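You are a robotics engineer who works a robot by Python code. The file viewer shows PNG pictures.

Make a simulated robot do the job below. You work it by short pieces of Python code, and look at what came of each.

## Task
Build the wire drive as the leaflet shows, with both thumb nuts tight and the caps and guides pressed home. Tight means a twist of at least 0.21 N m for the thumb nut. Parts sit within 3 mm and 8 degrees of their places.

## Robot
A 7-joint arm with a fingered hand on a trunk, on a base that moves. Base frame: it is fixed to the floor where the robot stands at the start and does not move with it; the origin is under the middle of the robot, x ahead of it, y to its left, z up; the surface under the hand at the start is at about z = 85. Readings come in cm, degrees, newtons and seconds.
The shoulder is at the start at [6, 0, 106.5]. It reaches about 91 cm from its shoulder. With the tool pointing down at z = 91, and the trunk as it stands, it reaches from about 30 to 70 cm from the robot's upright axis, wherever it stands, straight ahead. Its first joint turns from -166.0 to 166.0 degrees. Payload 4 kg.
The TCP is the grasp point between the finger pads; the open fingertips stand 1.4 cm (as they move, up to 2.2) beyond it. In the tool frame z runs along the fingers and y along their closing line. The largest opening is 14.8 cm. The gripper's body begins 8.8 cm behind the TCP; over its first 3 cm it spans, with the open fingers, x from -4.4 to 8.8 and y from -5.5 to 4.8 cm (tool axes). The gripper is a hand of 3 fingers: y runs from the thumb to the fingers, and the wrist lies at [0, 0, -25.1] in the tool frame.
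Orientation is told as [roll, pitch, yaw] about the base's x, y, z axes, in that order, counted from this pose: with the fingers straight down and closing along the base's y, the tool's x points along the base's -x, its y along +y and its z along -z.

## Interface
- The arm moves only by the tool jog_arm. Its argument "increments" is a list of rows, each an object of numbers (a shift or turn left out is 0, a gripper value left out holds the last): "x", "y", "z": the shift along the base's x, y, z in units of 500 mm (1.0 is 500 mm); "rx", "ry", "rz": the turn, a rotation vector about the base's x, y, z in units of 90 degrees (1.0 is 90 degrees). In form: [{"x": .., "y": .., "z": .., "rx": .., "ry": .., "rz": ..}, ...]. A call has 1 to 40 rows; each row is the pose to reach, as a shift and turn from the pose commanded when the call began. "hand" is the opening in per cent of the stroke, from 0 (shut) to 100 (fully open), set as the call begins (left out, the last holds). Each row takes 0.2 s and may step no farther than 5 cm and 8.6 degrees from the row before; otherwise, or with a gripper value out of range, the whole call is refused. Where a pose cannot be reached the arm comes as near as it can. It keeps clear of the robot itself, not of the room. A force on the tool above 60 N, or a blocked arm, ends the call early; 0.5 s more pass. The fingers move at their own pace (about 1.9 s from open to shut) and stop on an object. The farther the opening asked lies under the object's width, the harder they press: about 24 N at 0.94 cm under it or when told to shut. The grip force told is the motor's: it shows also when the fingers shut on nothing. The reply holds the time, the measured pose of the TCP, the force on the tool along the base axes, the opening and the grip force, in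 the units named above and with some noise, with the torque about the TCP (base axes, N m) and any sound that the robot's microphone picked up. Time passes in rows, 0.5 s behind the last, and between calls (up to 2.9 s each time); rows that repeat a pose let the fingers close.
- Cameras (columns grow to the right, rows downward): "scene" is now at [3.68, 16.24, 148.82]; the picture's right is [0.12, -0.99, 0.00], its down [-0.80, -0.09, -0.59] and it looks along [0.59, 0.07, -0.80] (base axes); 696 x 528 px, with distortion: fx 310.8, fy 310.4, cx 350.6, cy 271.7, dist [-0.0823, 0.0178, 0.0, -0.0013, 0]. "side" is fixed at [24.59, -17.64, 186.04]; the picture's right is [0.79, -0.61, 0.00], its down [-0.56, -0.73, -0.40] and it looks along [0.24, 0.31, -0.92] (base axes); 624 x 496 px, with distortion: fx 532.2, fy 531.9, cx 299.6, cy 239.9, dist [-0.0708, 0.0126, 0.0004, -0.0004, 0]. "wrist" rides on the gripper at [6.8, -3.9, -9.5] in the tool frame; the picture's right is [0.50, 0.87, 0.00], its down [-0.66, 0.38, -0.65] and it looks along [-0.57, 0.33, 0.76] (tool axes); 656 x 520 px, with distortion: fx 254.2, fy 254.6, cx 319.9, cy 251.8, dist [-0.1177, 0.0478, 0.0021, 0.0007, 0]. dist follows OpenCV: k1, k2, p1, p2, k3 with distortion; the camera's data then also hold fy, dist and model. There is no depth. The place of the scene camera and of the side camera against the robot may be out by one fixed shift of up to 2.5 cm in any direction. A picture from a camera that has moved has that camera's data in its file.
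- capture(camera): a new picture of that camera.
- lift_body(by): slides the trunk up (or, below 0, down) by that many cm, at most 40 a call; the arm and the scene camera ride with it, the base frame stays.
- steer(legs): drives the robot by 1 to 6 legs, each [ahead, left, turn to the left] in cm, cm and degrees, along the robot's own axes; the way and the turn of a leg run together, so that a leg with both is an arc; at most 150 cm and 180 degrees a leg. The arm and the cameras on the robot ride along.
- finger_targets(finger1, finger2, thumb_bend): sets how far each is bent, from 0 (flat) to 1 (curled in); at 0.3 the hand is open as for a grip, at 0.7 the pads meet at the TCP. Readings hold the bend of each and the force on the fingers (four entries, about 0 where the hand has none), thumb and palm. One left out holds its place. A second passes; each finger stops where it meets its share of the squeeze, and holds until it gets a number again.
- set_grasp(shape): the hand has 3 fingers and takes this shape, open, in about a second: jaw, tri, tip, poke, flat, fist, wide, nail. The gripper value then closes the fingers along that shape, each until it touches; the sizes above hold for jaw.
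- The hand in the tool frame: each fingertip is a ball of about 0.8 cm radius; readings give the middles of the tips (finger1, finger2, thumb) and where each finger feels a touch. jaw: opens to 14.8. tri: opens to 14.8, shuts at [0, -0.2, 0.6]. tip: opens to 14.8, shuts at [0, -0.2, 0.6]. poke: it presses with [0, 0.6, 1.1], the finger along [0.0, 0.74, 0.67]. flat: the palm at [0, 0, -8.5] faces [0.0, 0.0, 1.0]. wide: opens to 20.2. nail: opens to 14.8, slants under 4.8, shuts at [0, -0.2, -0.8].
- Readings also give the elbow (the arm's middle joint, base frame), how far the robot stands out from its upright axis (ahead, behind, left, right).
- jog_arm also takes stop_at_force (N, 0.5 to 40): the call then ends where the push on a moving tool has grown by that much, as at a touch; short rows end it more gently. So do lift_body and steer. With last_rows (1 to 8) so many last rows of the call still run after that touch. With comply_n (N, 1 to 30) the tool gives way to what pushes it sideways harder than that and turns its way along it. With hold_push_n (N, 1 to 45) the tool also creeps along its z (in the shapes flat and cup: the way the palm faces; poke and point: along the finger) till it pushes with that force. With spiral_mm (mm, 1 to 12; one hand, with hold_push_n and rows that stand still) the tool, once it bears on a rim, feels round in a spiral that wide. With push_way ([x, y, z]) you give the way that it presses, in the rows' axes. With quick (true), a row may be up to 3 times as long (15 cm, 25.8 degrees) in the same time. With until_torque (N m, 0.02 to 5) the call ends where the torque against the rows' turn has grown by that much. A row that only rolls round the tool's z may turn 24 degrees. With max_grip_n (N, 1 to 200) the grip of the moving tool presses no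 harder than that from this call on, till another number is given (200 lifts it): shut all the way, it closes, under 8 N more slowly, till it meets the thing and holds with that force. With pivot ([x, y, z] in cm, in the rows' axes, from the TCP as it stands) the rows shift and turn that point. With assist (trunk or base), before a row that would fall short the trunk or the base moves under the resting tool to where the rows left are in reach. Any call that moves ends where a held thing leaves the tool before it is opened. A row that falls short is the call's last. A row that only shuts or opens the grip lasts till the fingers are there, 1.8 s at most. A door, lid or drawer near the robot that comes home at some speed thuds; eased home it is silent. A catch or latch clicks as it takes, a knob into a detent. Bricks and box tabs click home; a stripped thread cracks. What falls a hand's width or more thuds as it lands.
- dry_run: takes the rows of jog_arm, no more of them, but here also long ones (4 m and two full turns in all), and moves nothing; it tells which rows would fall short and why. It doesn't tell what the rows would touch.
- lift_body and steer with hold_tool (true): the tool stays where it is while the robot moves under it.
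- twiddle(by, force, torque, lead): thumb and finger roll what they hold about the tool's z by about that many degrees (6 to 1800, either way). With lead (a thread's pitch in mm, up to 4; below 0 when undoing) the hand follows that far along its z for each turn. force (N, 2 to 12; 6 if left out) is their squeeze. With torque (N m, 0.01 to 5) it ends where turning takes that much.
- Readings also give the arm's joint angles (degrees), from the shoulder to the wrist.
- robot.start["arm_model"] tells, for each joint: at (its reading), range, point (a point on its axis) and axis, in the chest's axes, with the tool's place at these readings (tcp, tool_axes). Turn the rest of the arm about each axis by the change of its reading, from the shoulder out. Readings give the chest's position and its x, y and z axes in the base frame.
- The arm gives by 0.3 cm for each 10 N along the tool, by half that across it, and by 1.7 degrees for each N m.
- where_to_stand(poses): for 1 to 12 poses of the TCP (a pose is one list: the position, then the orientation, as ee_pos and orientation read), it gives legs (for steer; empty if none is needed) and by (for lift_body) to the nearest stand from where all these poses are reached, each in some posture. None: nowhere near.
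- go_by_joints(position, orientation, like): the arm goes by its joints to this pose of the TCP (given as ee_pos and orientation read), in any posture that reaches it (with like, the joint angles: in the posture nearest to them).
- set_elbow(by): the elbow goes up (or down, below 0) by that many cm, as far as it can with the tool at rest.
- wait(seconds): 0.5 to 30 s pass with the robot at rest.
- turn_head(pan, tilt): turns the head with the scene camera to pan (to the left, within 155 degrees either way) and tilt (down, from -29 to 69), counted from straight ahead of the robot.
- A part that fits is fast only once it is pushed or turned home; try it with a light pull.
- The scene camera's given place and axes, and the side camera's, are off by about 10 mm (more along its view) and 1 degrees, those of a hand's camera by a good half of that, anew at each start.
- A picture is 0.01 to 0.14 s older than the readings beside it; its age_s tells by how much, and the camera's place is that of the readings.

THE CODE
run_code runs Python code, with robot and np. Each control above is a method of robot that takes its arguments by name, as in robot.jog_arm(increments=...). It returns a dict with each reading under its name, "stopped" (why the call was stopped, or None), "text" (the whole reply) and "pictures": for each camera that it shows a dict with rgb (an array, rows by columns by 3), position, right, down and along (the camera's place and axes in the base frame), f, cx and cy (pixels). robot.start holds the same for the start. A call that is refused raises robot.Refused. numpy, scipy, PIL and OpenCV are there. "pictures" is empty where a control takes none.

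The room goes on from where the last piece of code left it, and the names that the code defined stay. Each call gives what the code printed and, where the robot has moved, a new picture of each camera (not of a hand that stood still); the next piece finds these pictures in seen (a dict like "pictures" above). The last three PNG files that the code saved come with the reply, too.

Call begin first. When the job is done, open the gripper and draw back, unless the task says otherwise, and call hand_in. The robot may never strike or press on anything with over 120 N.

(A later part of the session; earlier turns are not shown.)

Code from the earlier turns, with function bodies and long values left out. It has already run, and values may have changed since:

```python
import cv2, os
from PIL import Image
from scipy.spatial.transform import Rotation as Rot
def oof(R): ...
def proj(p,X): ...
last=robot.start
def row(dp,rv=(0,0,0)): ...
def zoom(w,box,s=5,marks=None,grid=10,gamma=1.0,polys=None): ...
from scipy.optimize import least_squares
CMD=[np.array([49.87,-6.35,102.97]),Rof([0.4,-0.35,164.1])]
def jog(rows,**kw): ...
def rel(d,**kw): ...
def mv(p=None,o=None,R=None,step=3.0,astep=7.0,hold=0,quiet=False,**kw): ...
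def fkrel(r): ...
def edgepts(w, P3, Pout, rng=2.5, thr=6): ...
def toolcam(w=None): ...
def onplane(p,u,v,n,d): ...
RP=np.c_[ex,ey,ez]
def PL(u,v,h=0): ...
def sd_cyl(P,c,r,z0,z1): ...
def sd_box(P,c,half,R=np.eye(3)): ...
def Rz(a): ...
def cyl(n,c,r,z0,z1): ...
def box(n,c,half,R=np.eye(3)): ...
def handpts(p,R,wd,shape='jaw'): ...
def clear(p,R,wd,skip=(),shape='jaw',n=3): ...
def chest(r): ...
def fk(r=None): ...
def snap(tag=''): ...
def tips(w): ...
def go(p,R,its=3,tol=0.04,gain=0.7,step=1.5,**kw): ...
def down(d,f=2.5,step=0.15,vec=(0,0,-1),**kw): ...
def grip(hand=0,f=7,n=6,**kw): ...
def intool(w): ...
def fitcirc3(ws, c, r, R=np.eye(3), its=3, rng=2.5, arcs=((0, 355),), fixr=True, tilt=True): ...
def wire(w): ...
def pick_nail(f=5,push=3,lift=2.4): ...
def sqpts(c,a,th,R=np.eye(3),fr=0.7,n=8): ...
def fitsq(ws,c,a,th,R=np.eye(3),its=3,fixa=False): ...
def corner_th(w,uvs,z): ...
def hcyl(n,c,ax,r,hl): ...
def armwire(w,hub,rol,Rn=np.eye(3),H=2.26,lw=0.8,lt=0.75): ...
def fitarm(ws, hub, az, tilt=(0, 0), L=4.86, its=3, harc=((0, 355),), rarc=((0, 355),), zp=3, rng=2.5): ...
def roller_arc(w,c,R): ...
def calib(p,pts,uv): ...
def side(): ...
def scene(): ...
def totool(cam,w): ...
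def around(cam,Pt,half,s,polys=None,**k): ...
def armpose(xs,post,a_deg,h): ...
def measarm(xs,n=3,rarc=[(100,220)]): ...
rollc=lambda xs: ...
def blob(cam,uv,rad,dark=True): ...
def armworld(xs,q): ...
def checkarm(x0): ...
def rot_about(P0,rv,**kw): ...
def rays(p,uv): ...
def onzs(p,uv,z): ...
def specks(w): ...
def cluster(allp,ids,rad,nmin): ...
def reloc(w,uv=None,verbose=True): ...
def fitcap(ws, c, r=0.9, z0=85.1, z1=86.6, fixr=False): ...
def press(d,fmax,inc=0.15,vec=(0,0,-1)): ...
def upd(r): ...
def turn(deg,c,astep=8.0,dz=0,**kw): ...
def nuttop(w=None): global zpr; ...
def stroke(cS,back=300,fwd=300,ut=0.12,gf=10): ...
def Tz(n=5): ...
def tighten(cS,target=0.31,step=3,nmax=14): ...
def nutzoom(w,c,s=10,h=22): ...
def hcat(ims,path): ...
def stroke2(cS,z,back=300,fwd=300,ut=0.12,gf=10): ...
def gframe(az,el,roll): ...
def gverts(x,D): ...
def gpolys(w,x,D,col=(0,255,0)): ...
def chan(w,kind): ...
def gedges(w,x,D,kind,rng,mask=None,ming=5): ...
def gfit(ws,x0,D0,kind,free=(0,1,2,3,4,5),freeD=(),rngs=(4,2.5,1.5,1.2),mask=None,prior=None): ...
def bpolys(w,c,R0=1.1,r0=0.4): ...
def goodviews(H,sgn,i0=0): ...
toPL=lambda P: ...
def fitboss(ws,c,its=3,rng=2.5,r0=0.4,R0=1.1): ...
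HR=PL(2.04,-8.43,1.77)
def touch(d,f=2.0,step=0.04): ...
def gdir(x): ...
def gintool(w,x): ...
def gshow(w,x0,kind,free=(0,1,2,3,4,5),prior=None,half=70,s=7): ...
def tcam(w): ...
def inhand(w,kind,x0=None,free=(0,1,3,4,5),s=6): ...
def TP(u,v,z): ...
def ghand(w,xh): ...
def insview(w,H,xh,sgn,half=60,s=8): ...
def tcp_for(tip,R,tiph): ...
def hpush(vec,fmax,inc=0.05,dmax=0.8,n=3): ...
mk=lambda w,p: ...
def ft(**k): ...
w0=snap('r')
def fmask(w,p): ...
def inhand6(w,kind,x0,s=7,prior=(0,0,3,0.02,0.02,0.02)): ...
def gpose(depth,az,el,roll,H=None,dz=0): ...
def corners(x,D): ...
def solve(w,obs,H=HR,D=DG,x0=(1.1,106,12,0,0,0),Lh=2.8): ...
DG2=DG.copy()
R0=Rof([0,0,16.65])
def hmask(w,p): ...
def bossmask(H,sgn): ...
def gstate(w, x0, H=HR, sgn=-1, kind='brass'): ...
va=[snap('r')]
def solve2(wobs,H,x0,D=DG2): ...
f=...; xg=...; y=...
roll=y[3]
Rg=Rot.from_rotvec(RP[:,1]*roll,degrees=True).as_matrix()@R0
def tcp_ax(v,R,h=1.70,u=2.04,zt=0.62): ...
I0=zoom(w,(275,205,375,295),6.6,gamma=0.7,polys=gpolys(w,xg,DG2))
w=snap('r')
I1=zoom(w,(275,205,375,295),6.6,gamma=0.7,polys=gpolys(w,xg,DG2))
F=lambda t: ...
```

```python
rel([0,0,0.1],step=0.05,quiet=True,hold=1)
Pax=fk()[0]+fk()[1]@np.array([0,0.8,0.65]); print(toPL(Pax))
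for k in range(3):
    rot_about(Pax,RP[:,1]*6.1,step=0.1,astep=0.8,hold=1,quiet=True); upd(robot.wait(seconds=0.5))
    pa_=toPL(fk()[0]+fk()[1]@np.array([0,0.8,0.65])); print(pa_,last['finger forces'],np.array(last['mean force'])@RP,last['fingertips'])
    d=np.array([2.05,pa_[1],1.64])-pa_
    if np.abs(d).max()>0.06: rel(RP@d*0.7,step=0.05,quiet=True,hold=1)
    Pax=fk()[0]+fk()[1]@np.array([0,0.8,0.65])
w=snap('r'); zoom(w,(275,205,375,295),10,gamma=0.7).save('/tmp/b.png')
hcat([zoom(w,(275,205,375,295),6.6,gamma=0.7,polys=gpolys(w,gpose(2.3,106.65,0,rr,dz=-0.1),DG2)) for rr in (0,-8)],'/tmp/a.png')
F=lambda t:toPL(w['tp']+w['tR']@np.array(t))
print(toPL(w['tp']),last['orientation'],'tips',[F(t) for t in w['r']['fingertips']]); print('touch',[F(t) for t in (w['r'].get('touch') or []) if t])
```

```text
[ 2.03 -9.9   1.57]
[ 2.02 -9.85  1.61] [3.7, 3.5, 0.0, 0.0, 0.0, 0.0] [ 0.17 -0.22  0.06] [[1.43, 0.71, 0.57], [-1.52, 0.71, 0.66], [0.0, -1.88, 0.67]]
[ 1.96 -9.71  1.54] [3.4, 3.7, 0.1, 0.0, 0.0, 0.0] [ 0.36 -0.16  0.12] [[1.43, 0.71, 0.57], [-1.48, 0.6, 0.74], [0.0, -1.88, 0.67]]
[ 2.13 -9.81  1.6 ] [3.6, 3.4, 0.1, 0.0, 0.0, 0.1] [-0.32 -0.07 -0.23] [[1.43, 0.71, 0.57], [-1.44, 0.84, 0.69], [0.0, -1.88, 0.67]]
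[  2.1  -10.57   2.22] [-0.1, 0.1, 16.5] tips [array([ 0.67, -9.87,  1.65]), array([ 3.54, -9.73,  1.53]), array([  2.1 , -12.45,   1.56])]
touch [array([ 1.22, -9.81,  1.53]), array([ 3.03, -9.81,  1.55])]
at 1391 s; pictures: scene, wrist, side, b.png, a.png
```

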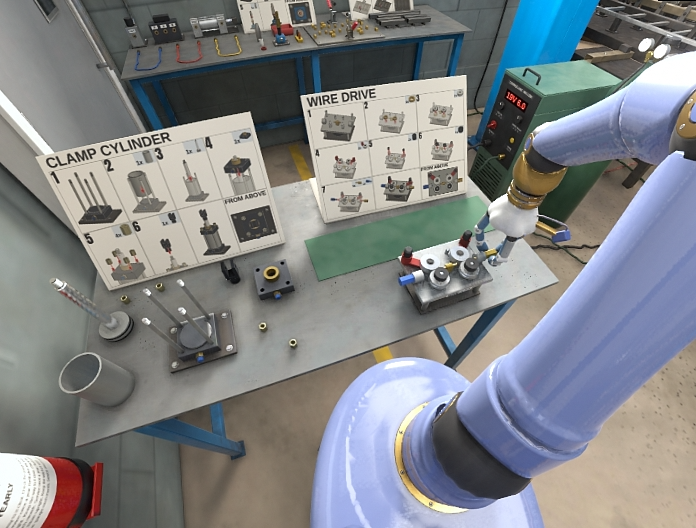

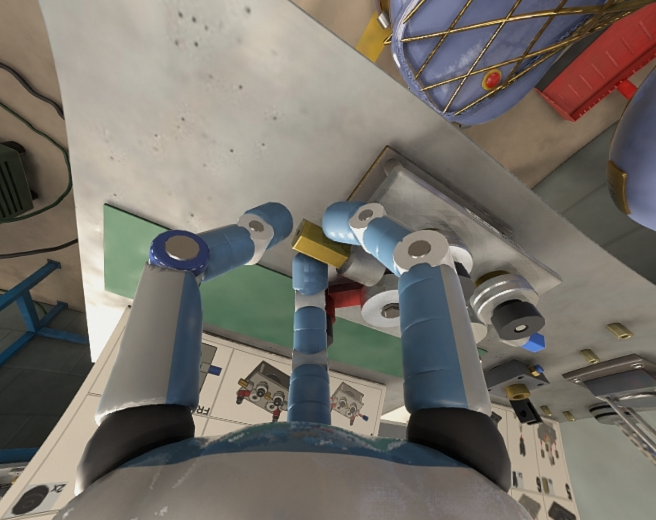

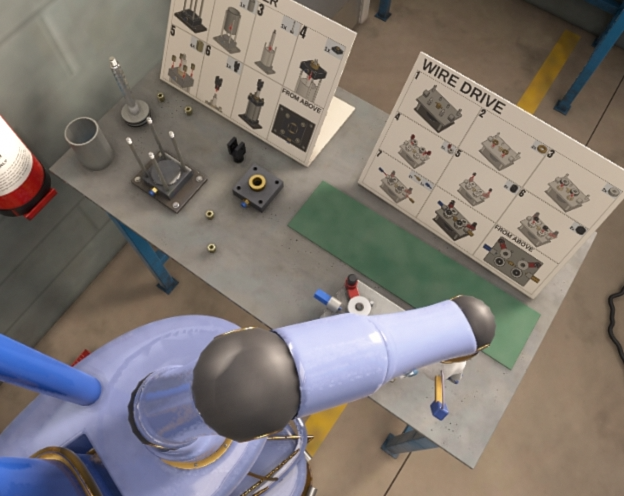

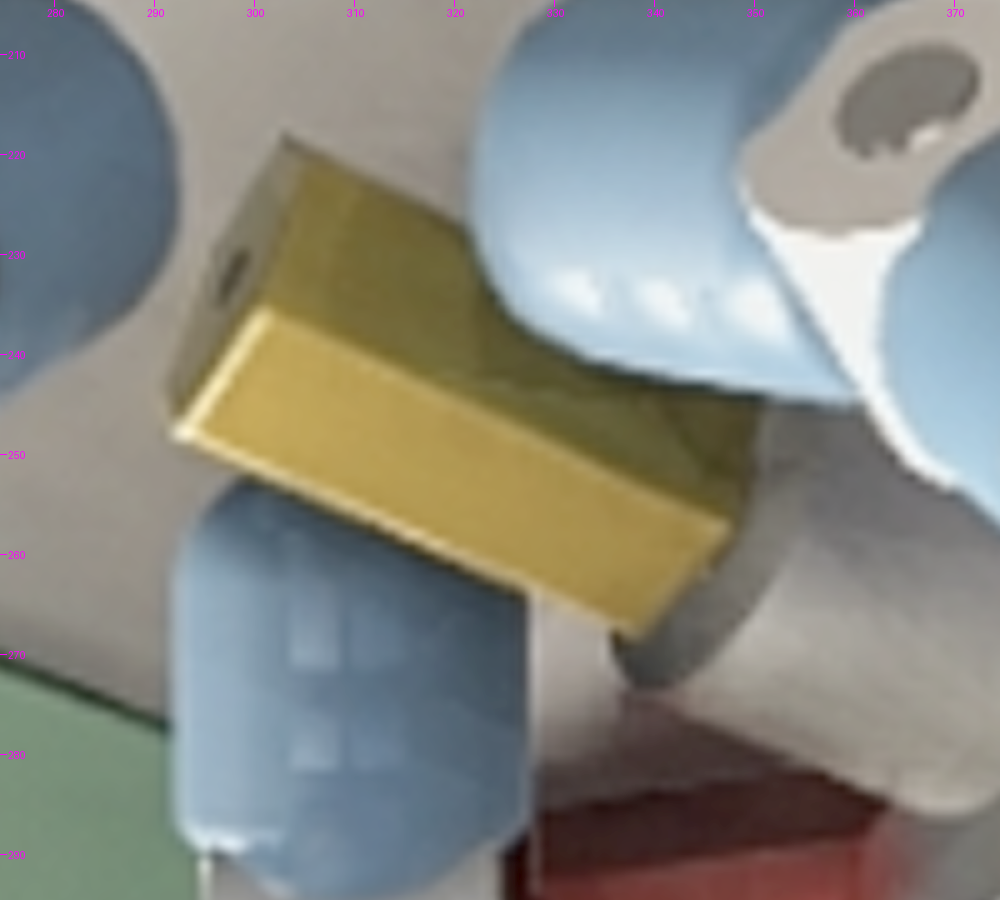

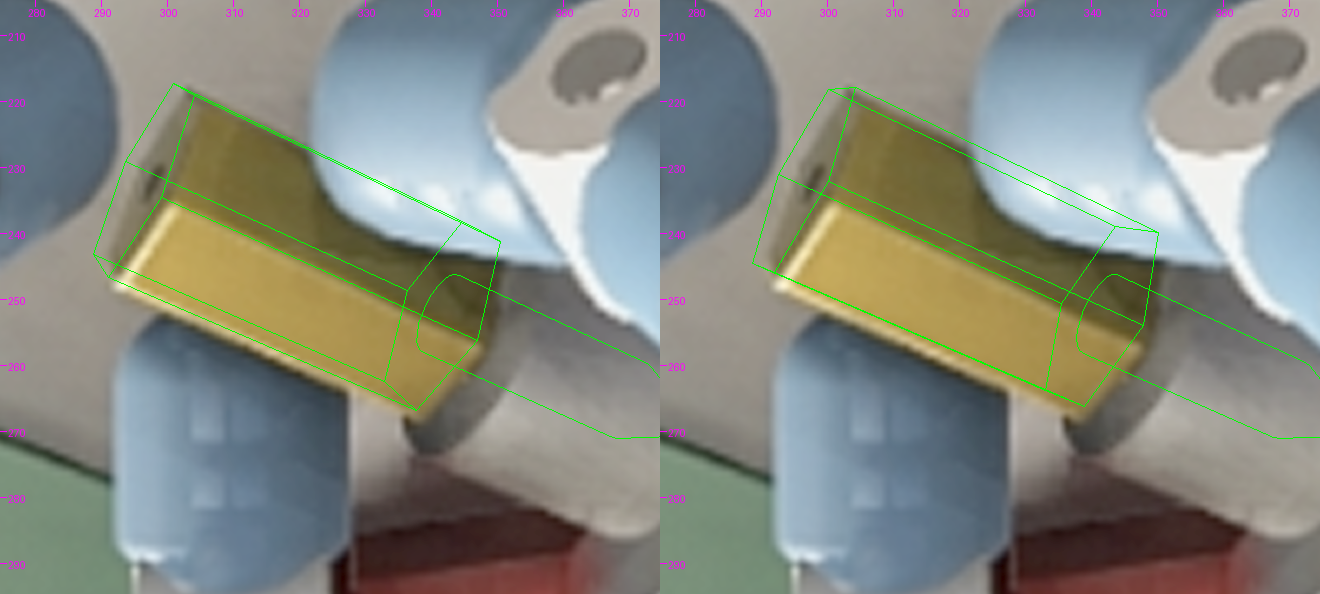

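```python
r=down(0.5,f=3.0,step=0.03,vec=RP[:,1])
print(r['text'])
w=snap('r'); zoom(w,(275,205,375,295),8,gamma=0.7,polys=gpolys(w,gpose(2.55,106.65,0,0,dz=-0.1),DG2)).save('/tmp/b.png')
F=lambda t:toPL(w['tp']+w['tR']@np.array(t))
print(toPL(w['tp']),last['finger forces'],'tips',[F(t) for t in w['r']['fingertips']]); print('touch',[F(t) for t in (w['r'].get('touch') or []) if t])
```

```text
>>> t 1395.1 heard: snap
down: None | at [ 50.27 -16.94  93.44] ori [-0.24  0.04 -0.06] F [0.74, -3.02, -0.27] T [0.0, 0.02, -0.01] ff [3.6, 3.6, 0.0, 0.0, 0.0, 0.1] w 1.42
t 1395.1 pos [50.19, -16.96, 93.33] ori [-0.2, 0.1, 16.5] F [1.5, -3.0, 0.0] T [-0.04, 0.01, 0.01] w 1.43 gf 3.9 q7 -121.5 elb 136.58 stop None ['touch: [[0.84, 0.52, 0.75], [-0.87, 0.56, 0.72], -]', 'heard: snap']
time: 1395.1
ee_pos: [50.19, -16.96, 93.33]
orientation: [-0.2, 0.1, 16.5]
ft_force: [1.5, -3.0, 0.0]
wrist_torque: [-0.04, 0.01, 0.01]
grip_width: 1.43
grip_force: 3.9
shape: fingers
bend: [0.66, 0.65, 0.64]
finger forces: [3.8, 3.7, 0.1, 0.0, 0.0, 0.0]
fingertips: [[1.53, 0.55, 0.46], [-1.49, 0.64, 0.62], [0.0, -1.88, 0.67]]
touch: [[0.84, 0.52, 0.75], [-0.87, 0.56, 0.72], -]
joint angles: [48.3, 18.3, 27.3, 114.3, -11.2, 49.8, -121.5]
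elbow: [24.28, -9.31, 136.58]
joints allow a turn about the tool's z of: [360.0, -100.0]
trunk travel left (down, up): [-49.2, 9.8]
robot x, y, heading: [8.21, 0.12, -0.2]
stands out: [47.4, 32.3, 32.8, 26.1]
chest position: [7.97, -0.02, 105.81]
chest axes: [[1.0, -0.0001, -0.0001], [0.0001, 1.0, 0.0002], [0.0001, -0.0002, 1.0]]
head pan, tilt: [-3.1, 54.9]
heard: snap
[  2.05 -10.18   2.32] [3.6, 3.6, 0.0, 0.0, 0.0, 0.0] tips [array([ 0.52, -9.63,  1.86]), array([ 3.54, -9.54,  1.69]), array([  2.05, -12.06,   1.66])]
touch [array([ 1.1 , -9.74,  1.64]), array([ 2.96, -9.55,  1.62])]
at 1396 s; pictures: scene, wrist, side, b.png
```

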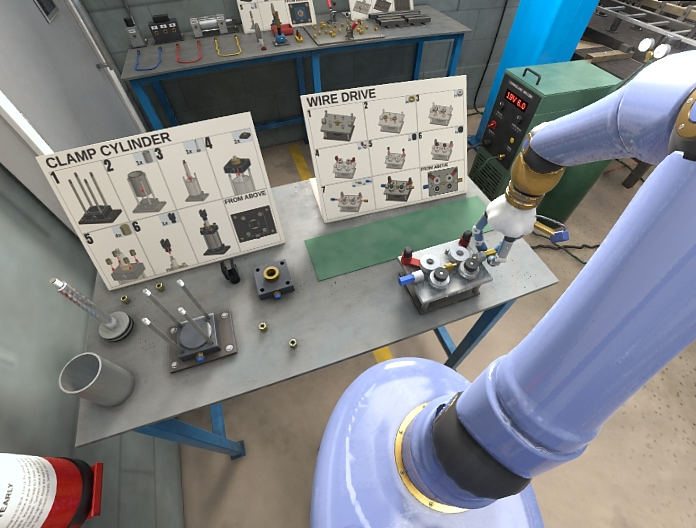

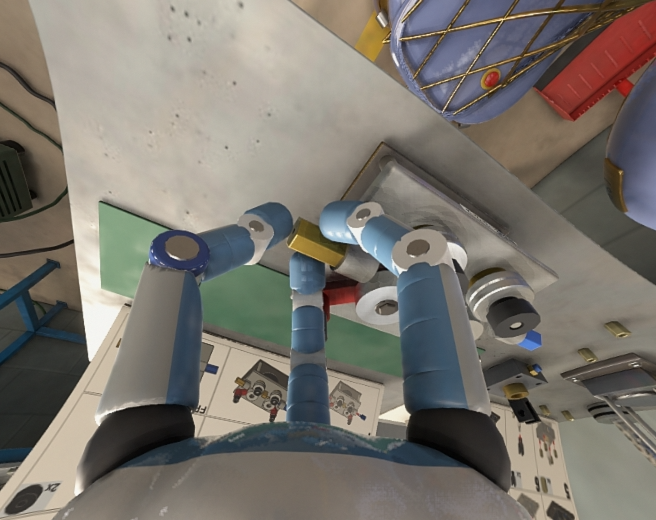

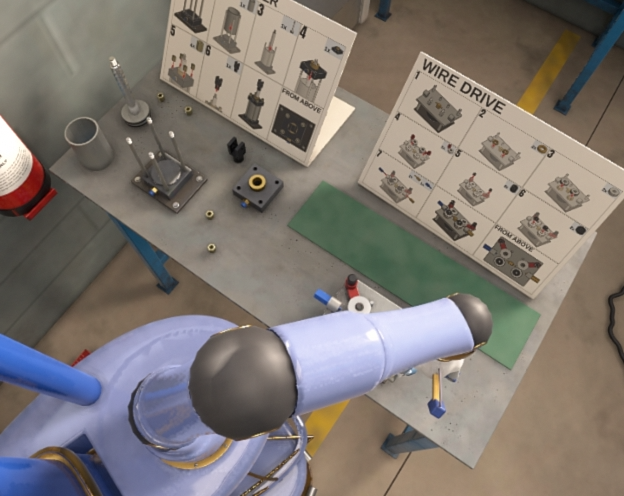

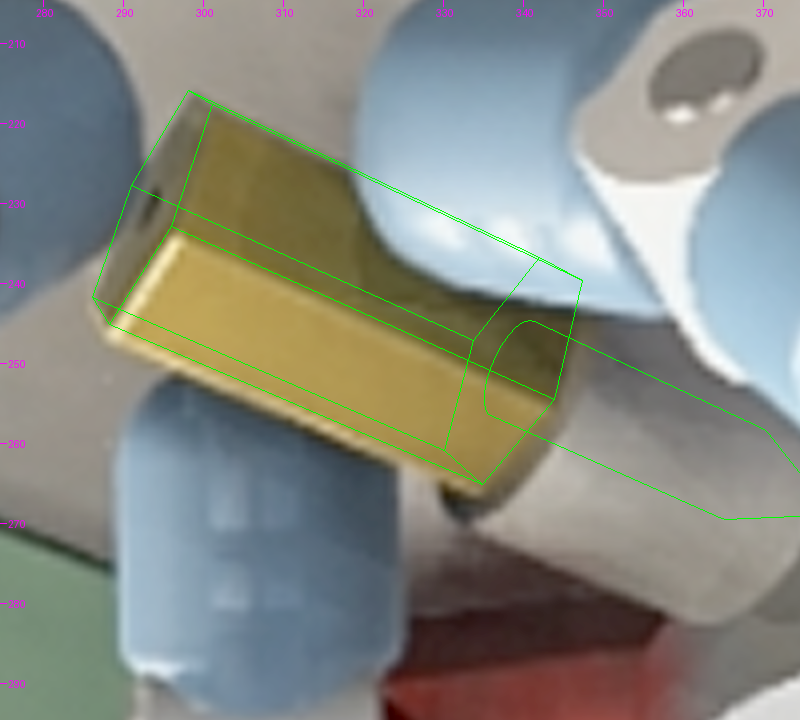

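```python
t2=hpush(-RP[:,1],2.3,inc=0.06,dmax=0.8)
wb=snap('r')
rel(RP[:,1]*0.2,step=0.1,quiet=True,hold=1)
ft(finger1=0.615,finger2=0.615,thumb_bend=0.615)
r=down(4.0,f=2.5,step=0.2,vec=-RP[:,1])
w=snap('r')
hcat([around(a,HR-RP[:,1]*1.0,36,9,gamma=0.7,polys=gpolys(a,gpose(2.55,106.65,0,0,dz=-0.08),DG2)) for a in (wb,w)],'/tmp/a.png')
```

```text
0.06 [  2.06 -10.19   2.3 ] F -1.7 [-0.19 -1.66 -1.23] ff [3.4, 3.4, 0.1, 0.0, 0.0, 0.1] 
0.12 [  2.03 -10.21   2.3 ] F -2.2 [ 1.51 -2.21 -0.35] ff [3.1, 3.8, 0.0, 0.1, 0.1, 0.0] 
0.18 [  1.97 -10.34   2.3 ] F -0.4 [ 1.71 -0.41  0.38] ff [2.6, 4.7, 0.0, 0.1, 0.0, 0.0] 
0.24 [  1.98 -10.27   2.31] F -0.3 [ 0.96 -0.31  0.55] ff [3.1, 4.3, 0.0, 0.0, 0.0, 0.0] 
0.3 [  2.01 -10.43   2.25] F 0.9 [-0.16  0.9   0.74] ff [3.9, 3.8, 0.0, 0.1, 0.0, 0.0] 
0.36 [  2.01 -10.43   2.25] F 1.1 [-0.3   1.13  0.51] ff [3.8, 3.7, 0.0, 0.0, 0.0, 0.0] 
0.42 [  2.02 -10.53   2.3 ] F 1.5 [0.66 1.54 0.35] ff [3.6, 4.3, 0.0, 0.0, 0.0, 0.1] 
0.48 [  2.04 -10.56   2.34] F 2.1 [0.73 2.08 1.32] ff [3.6, 4.5, 0.0, 0.0, 0.1, 0.1] 
0.54 [  2.04 -10.66   2.3 ] F 3.5 [0.66 3.46 1.19] ff [3.9, 4.2, 0.1, 0.0, 0.1, 0.1] 
{'finger1': 0.615, 'finger2': 0.615, 'thumb_bend': 0.615} bend [0.61, 0.61, 0.62] ff [0.1, 0.1, 0.1, 0.0, 0.0, 0.0] tips [[2.17, 1.2, 0.65], [-2.15, 1.15, 0.67], [0.0, -2.5, 0.61]] touch None F [-0.09, 0.2, -0.04] None
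down: None | at [ 51.5  -21.02  93.44] ori [-0.1   0.16  0.06] F [-0.22, 0.02, 0.4] T [0.03, 0.01, -0.02] ff [0.1, 0.0, 0.1, 0.1, 0.1, 0.0] w 2.8
t 1409.6 pos [51.5, -21.11, 93.54] ori [-0.1, 0.2, 16.5] F [-0.6, 0.2, 0.2] T [0.03, 0.0, 0.01] w 2.8 gf 0.0 q7 -125.2 elb 135.41 stop None []
at 1411 s; pictures: scene, wrist, side, a.png
```

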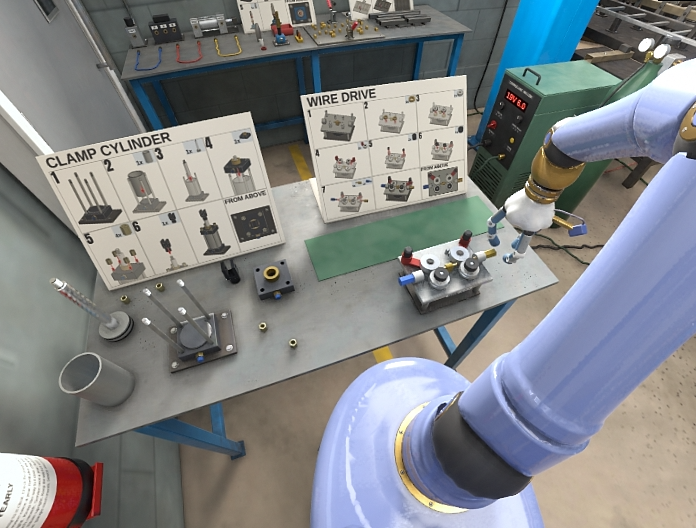

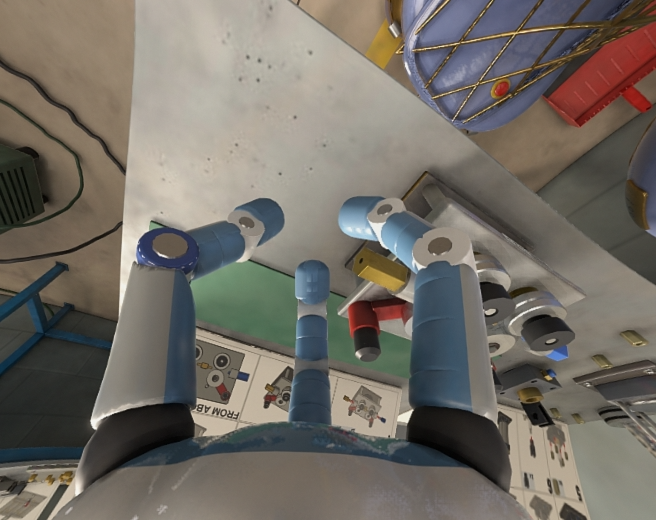

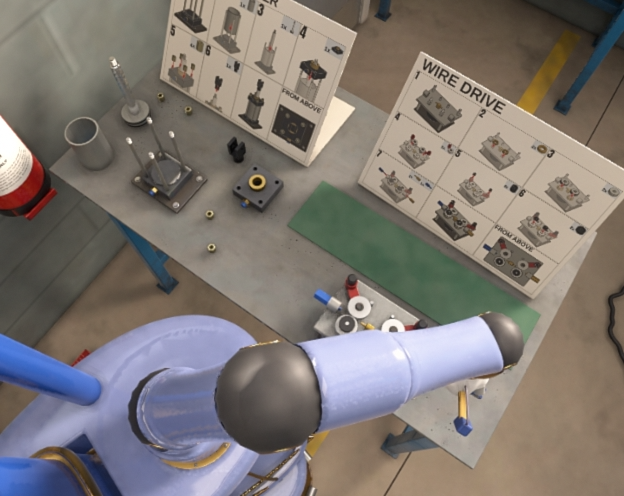

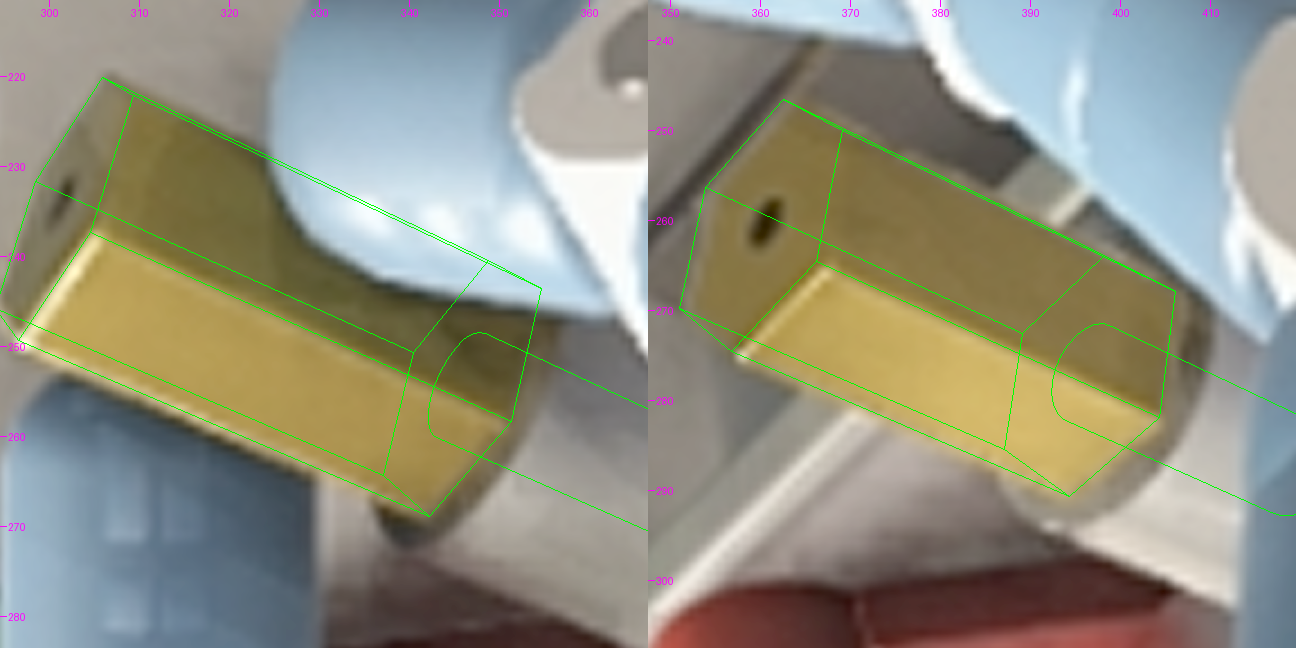

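```python
grip(0,10,n=7)
go(TP(2.04,-13.1,93.42),R0,its=2,step=0.3)
r=down(1.2,f=2.5,step=0.06,vec=RP[:,1]); print(toPL(fk()[0]))
t=hpush(RP[:,1],14,inc=0.12,dmax=1.2)
rel(-RP[:,1]*(t+2.0),step=0.3,quiet=True,hold=1)
rel([0,0,8],step=1,quiet=True)
jog([row([0,0,0])]*6,hand=100)
mv(PL(10,-1,0)*[1,1,0]+[0,0,102],o=[0,0,-13.35],step=1.5,hold=1)
wf=snap('final')
zoom(wf,(130,10,520,250),3.3).save('/tmp/a.png')
```

```text
t 1413.2 pos [51.51, -21.12, 93.55] ori [-0.1, 0.1, 16.5] F [0.7, -0.2, -0.1] T [0.01, 0.02, 0.0] w 0.0 gf 9.7 q7 -125.3 elb 135.41 stop None ['mean force: [-0.1, 0.09, 0.05]']
ff [0.0, 0.0, 0.1, 0.0, 0.0, 0.0] tips [[0.6, 0.41, 0.6], [-0.53, 0.29, 0.51], [-0.04, -0.49, 0.68]] bend [0.7, 0.7, 0.7]
go: 2 at [ 51.1  -19.72  93.36] err [-0.    0.02 -0.06] ori [-0.21 -0.23 -0.15] F [-0.17, 0.29, -0.31] w 0.0 q7 -124.1 None
down: stopped in row 15: the force on the tool changed by as much as was asked; the commanded pose now lies on the row's line, as far along as the tool got | at [ 50.83 -19.23  93.29] ori [-0.19 -0.17 -0.23] F [0.55, -1.36, 0.14] T [0.0, -0.01, 0.0] ff [0.0, 0.0, 0.1, 0.0, 0.0, 0.0] w 0.0
t 1420.9 pos [50.85, -19.12, 93.19] ori [-0.2, -0.2, 16.6] F [1.4, -1.2, -1.1] T [0.03, 0.02, -0.02] w 0.0 gf 10.0 q7 -123.7 elb 136.28 stop stopped in row 15: the force on the tool changed by as much as was asked; the commanded pose now lies on the row's line, as far along as the tool got ["stopped in row 15: the force on the tool changed by as much as was asked; the commanded pose now lies on the row's line, as far along as the tool got"]
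[  1.93 -12.53   2.17]
0.12 [  2.07 -12.37   2.19] F 3.5 [-0.35 -3.5   0.26] ff [0.0, 0.1, 0.0, 0.0, 0.0, 0.1] 
0.24 [  2.07 -12.36   2.21] F 4.6 [-0.08 -4.6   0.55] ff [0.0, 0.1, 0.0, 0.0, 0.1, 0.0] 
0.36 [  2.04 -12.17   2.19] F 7.1 [-0.38 -7.14  0.64] ff [0.0, 0.0, 0.0, 0.0, 0.1, 0.0] 
0.48 [  1.99 -12.18   2.17] F 8.1 [ 0.8  -8.1   0.24] ff [0.0, 0.1, 0.0, 0.1, 0.0, 0.0] 
0.6 [  2.03 -12.1    2.21] F 10.1 [  0.9  -10.12   0.6 ] ff [0.0, 0.1, 0.1, 0.1, 0.1, 0.0] 
0.72 [  1.98 -11.96   2.18] F 11.6 [  0.46 -11.64   0.89] ff [0.0, 0.1, 0.0, 0.1, 0.0, 0.0] 
0.84 [  1.94 -11.92   2.19] F 13.3 [  0.51 -13.34  -1.3 ] ff [0.0, 0.1, 0.0, 0.0, 0.1, 0.0] 
0.96 [  1.97 -11.85   2.15] F 15.1 [  0.6  -15.1   -0.36] ff [0.0, 0.1, 0.0, 0.0, 0.0, 0.1] 
t 1436.1 pos [55.19, -5.82, 101.65] ori [0.0, -0.1, 2.7] F [-0.1, 0.1, -1.1] T [0.02, 0.01, 0.01] w 14.73 gf 0.1 q7 -93.7 elb 137.61 stop None []
at 1437 s; pictures: scene, wrist, side, a.png
```

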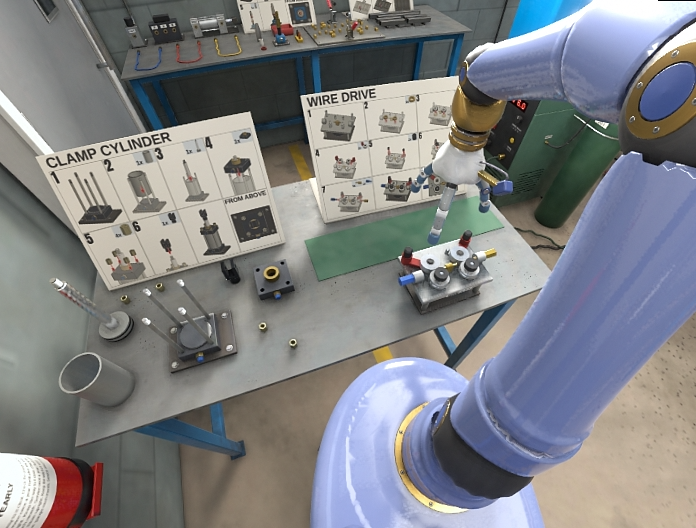

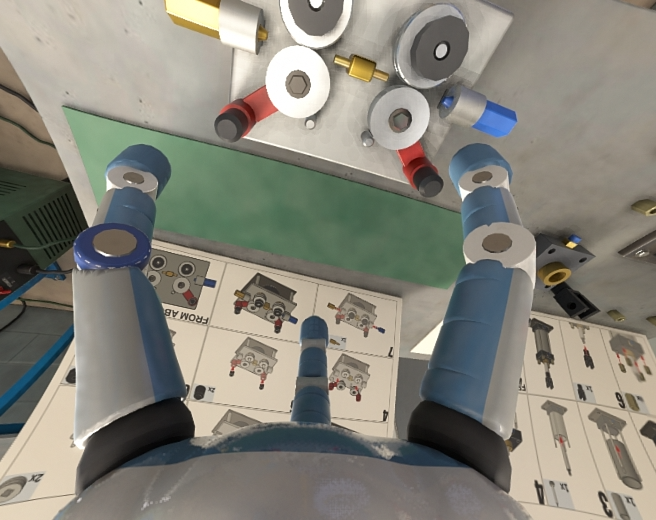

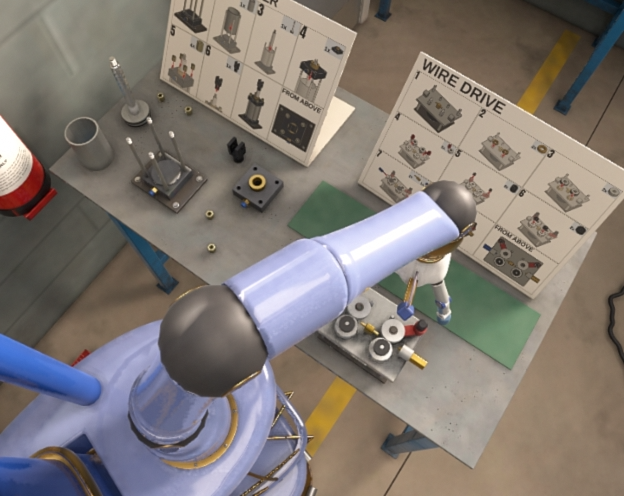

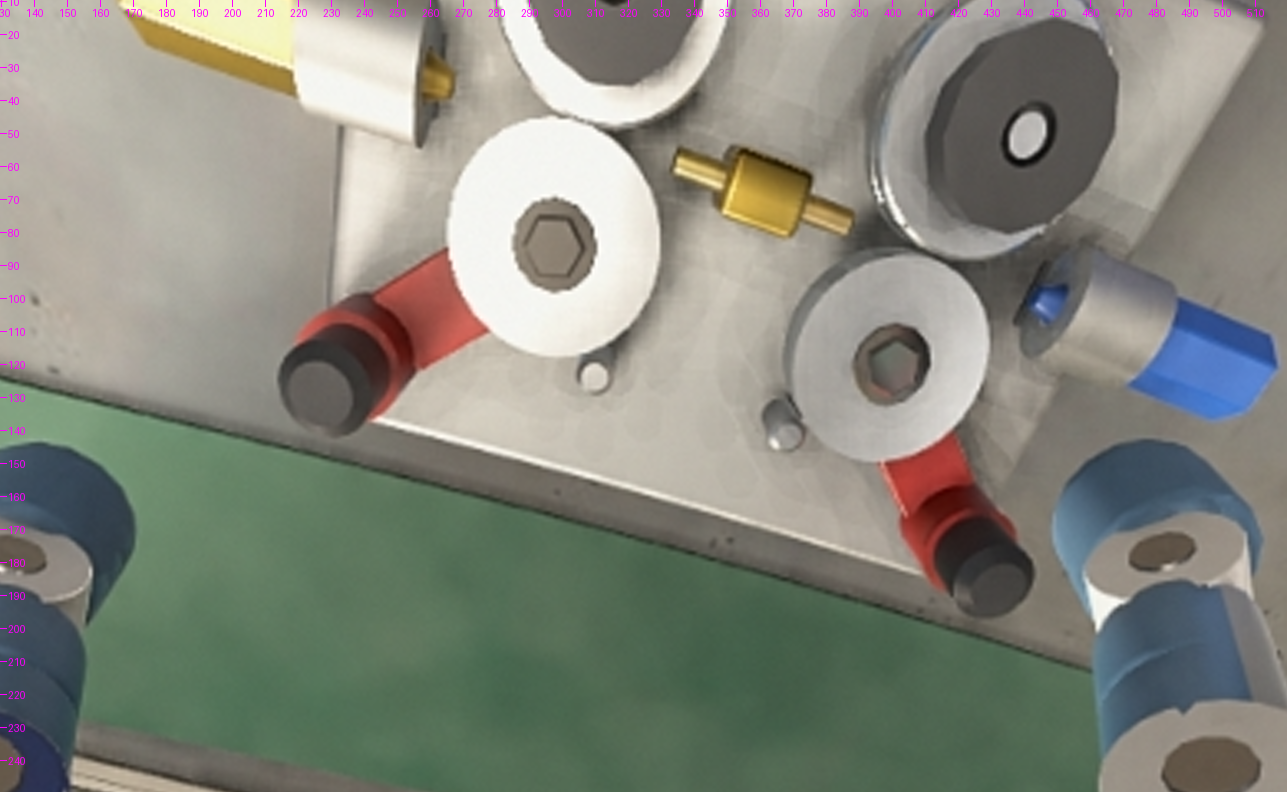

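```python
R0=np.diag([-1.,1,-1])   # reference pose for Rof/oof, which I had overwritten
print(oof(fk()[1]),last['orientation'],last['ee_pos'])
mv(PL(7.5,0,0)*[1,1,0]+[0,0,104],o=[0,0,-13.35],step=1.5,hold=1)
wf=snap('final')
def rect(w,z,u0=-4,u1=10.5,v0=-12.5,v1=12.5,s=44):
    U,V=np.meshgrid(np.arange(u1,u0,-1/s),np.arange(v1,v0,-1/s),indexing='ij')
    P=PL(0,0,0)+U.reshape(-1,1)*RP[:,0]+V.reshape(-1,1)*RP[:,1]; P[:,2]=z
    p=proj(w,P).astype(np.float32)
    return Image.fromarray(cv2.remap(w['rgb'],p[:,0].reshape(U.shape),p[:,1].reshape(U.shape),cv2.INTER_CUBIC))
rect(wf,93.3).save('/tmp/a.png')
zpr=30
for nm,c,r_ in (('roller L',TP(4.1,3.53,93.55),2.0),('roller R',TP(4.1,-3.53,93.55),2.0),('nut L',TP(0,3.5,95.0),1.375),('nut R',TP(0,-3.5,95.0),1.375)):
    x,e,n_=fitcirc3([wf],c,[r_],tilt=False,rng=2.5); print(nm,toPL(x[:3]),round(e,2))
zoom(w0,(220,280,410,450),5,grid=0).rotate(180).save('/tmp/b.png')
```

```text
[ 0.1  -0.22  2.78] [0.1, -0.2, 2.7] [55.2, -5.83, 101.66]
t 1437.7 pos [52.39, -5.49, 103.52] ori [0.1, -0.1, -14.0] F [0.0, 0.8, -0.4] T [-0.04, 0.04, -0.04] w 14.73 gf 0.2 q7 -80.2 elb 138.37 stop None []
roller L [4.06 3.49 2.38] 0.1
roller R [ 3.93 -3.55  2.43] 0.12
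nut L [-0.04  3.5   3.89] 0.28
nut R [-0.02 -3.46  3.88] 0.29
at 1438 s; pictures: scene, wrist, side, a.png, b.png
```

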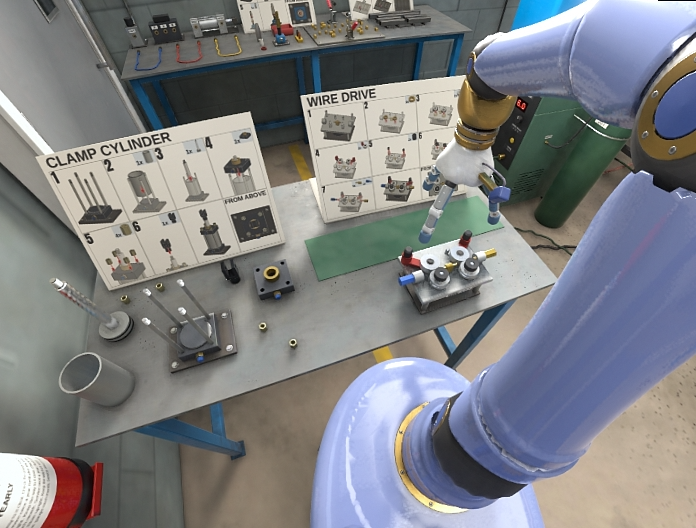

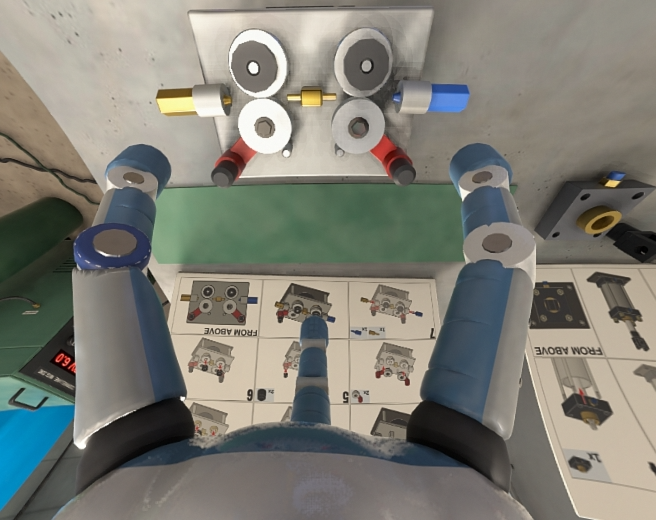

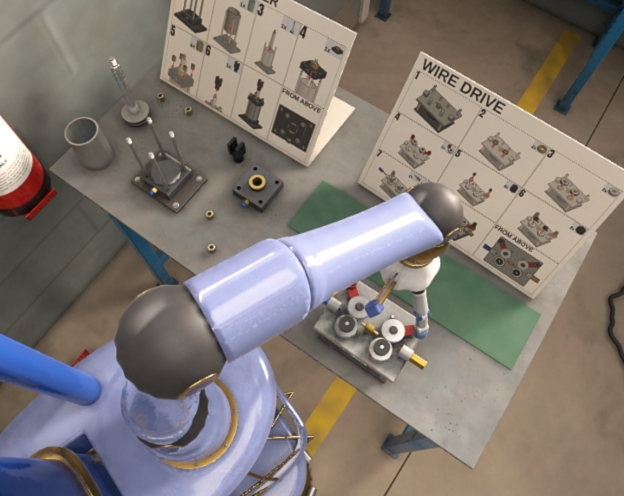

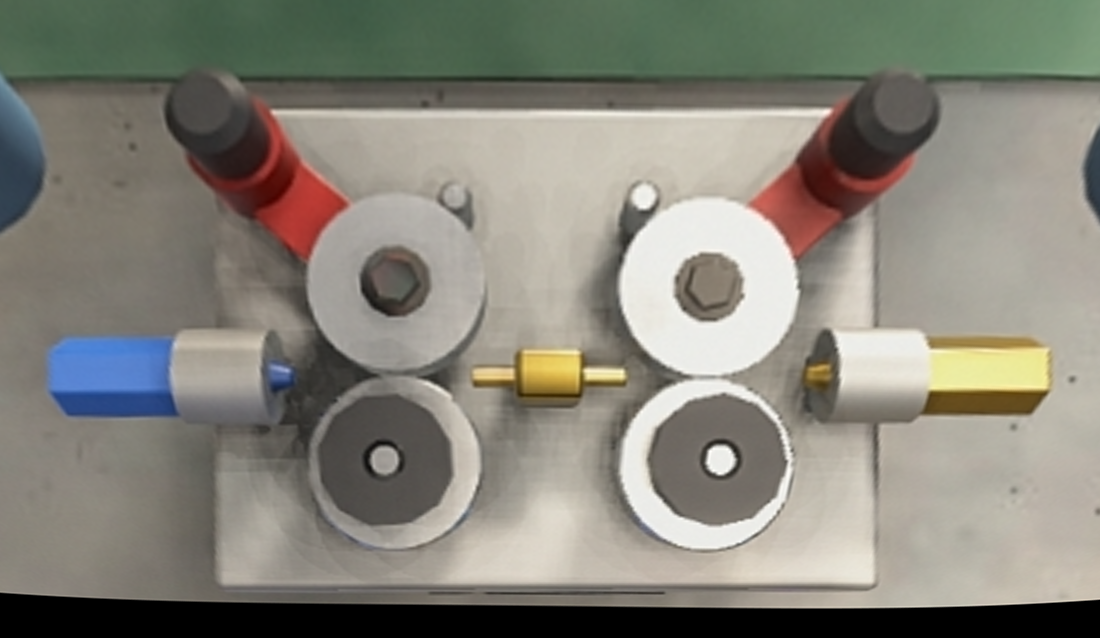

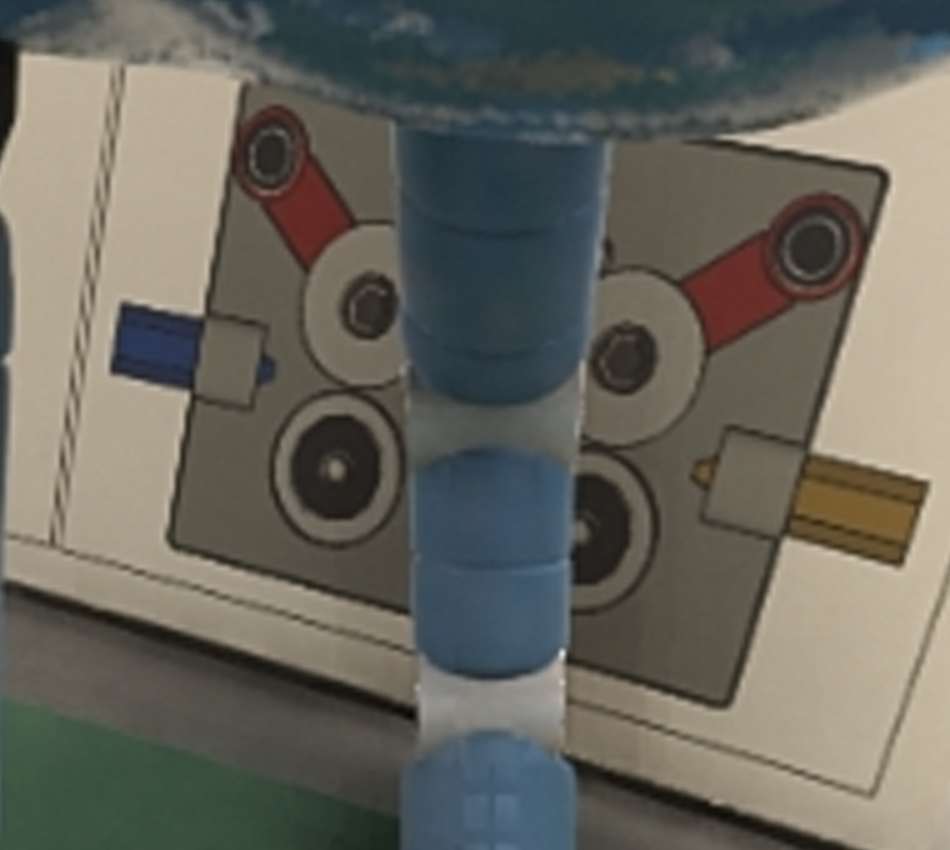

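```python
rel([0,0,9],step=1.5,quiet=True)
mv([42,-27,114],o=[0,0,-30],step=2,hold=2)
upd(robot.wait(seconds=2))
s1=side(); s0=robot.start['pictures']['side']
hcat([zoom(s0,(50,30,350,290),2.2,grid=0),zoom(s1,(50,30,350,290),2.2,grid=0)],'/tmp/a.png')
hcat([zoom(s0,(280,170,560,400),2.35,grid=0),zoom(s1,(280,170,560,400),2.35,grid=0)],'/tmp/b.png')
print(last['text'])
```

```text
t 1442.6 pos [41.86, -26.72, 113.53] ori [-0.2, -0.3, -30.6] F [-0.5, 0.5, -1.0] T [-0.01, 0.01, -0.03] w 14.73 gf 0.1 q7 -102.5 elb 139.03 stop None ['mean force: [-0.57, -0.32, -0.46]']
time: 1444.6
ee_pos: [41.87, -26.71, 113.53]
orientation: [-0.3, -0.3, -30.6]
ft_force: [0.7, -0.1, -0.6]
mean force: [0.01, 0.1, 0.11]
wrist_torque: [-0.03, -0.02, 0.0]
grip_width: 14.73
grip_force: 0.0
shape: jaw
bend: [0.3, 0.3, 0.3]
finger forces: [0.0, 0.0, 0.1, 0.1, 0.0, 0.0]
fingertips: [[7.14, 4.11, 0.58], [-6.96, 4.11, 0.58], [0.06, -8.15, 0.59]]
joint angles: [51.7, 4.0, 8.5, 93.0, -0.8, 82.8, -102.5]
elbow: [18.22, -4.41, 139.2]
trunk travel left (down, up): [-49.2, 9.8]
robot x, y, heading: [8.21, 0.12, -0.2]
stands out: [42.9, 32.3, 32.8, 35.0]
chest position: [8.01, 0.11, 105.64]
chest axes: [[1.0, 0.0, 0.0], [0.0, 1.0, 0.0], [0.0, 0.0, 1.0]]
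head pan, tilt: [-3.1, 54.9]
at 1445 s; pictures: scene, wrist, side, a.png, b.png
```

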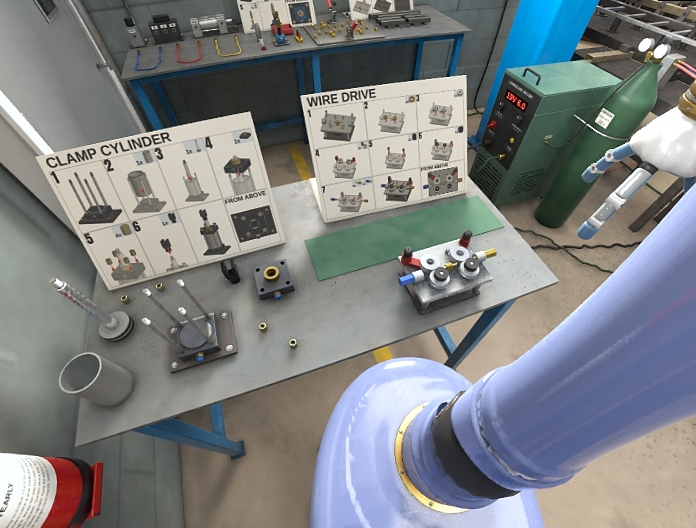

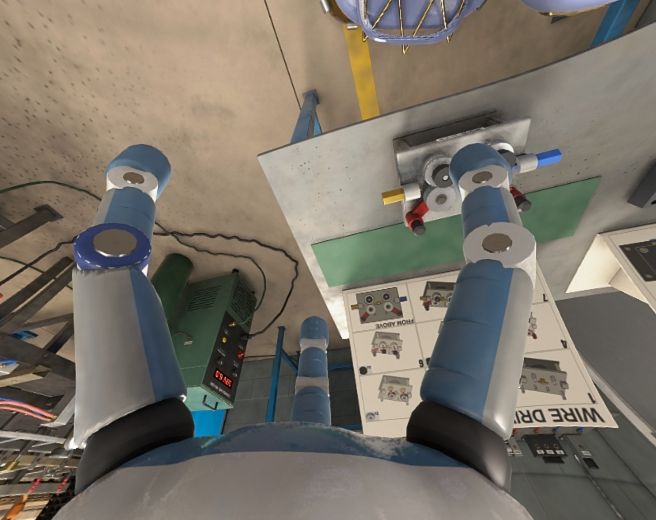

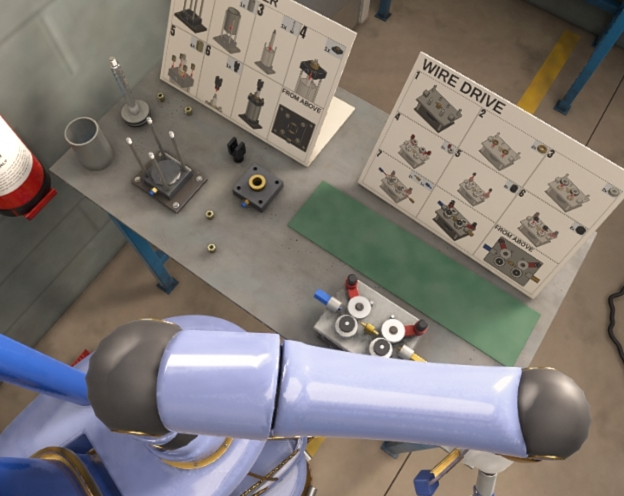

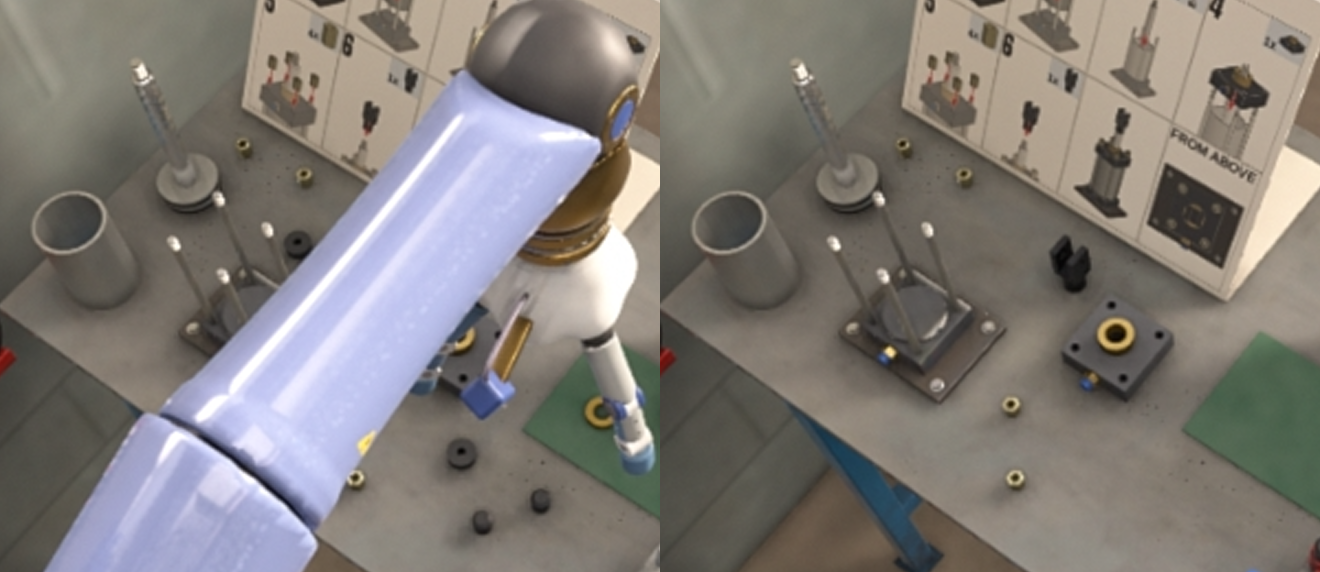

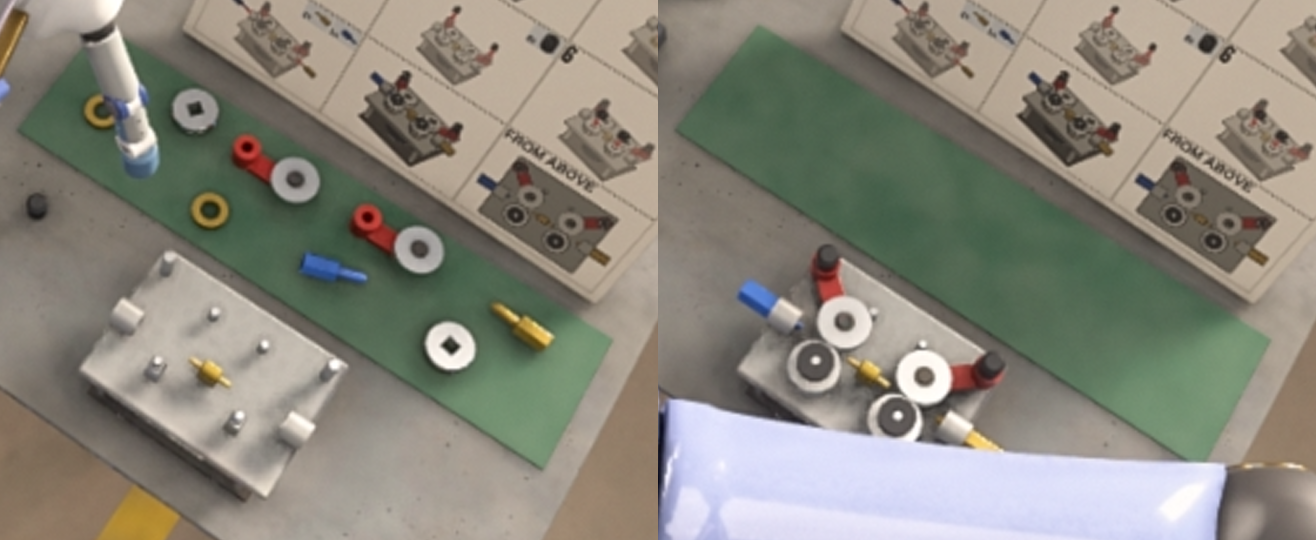

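Request:
hand_in()

```text
Handed in.
```

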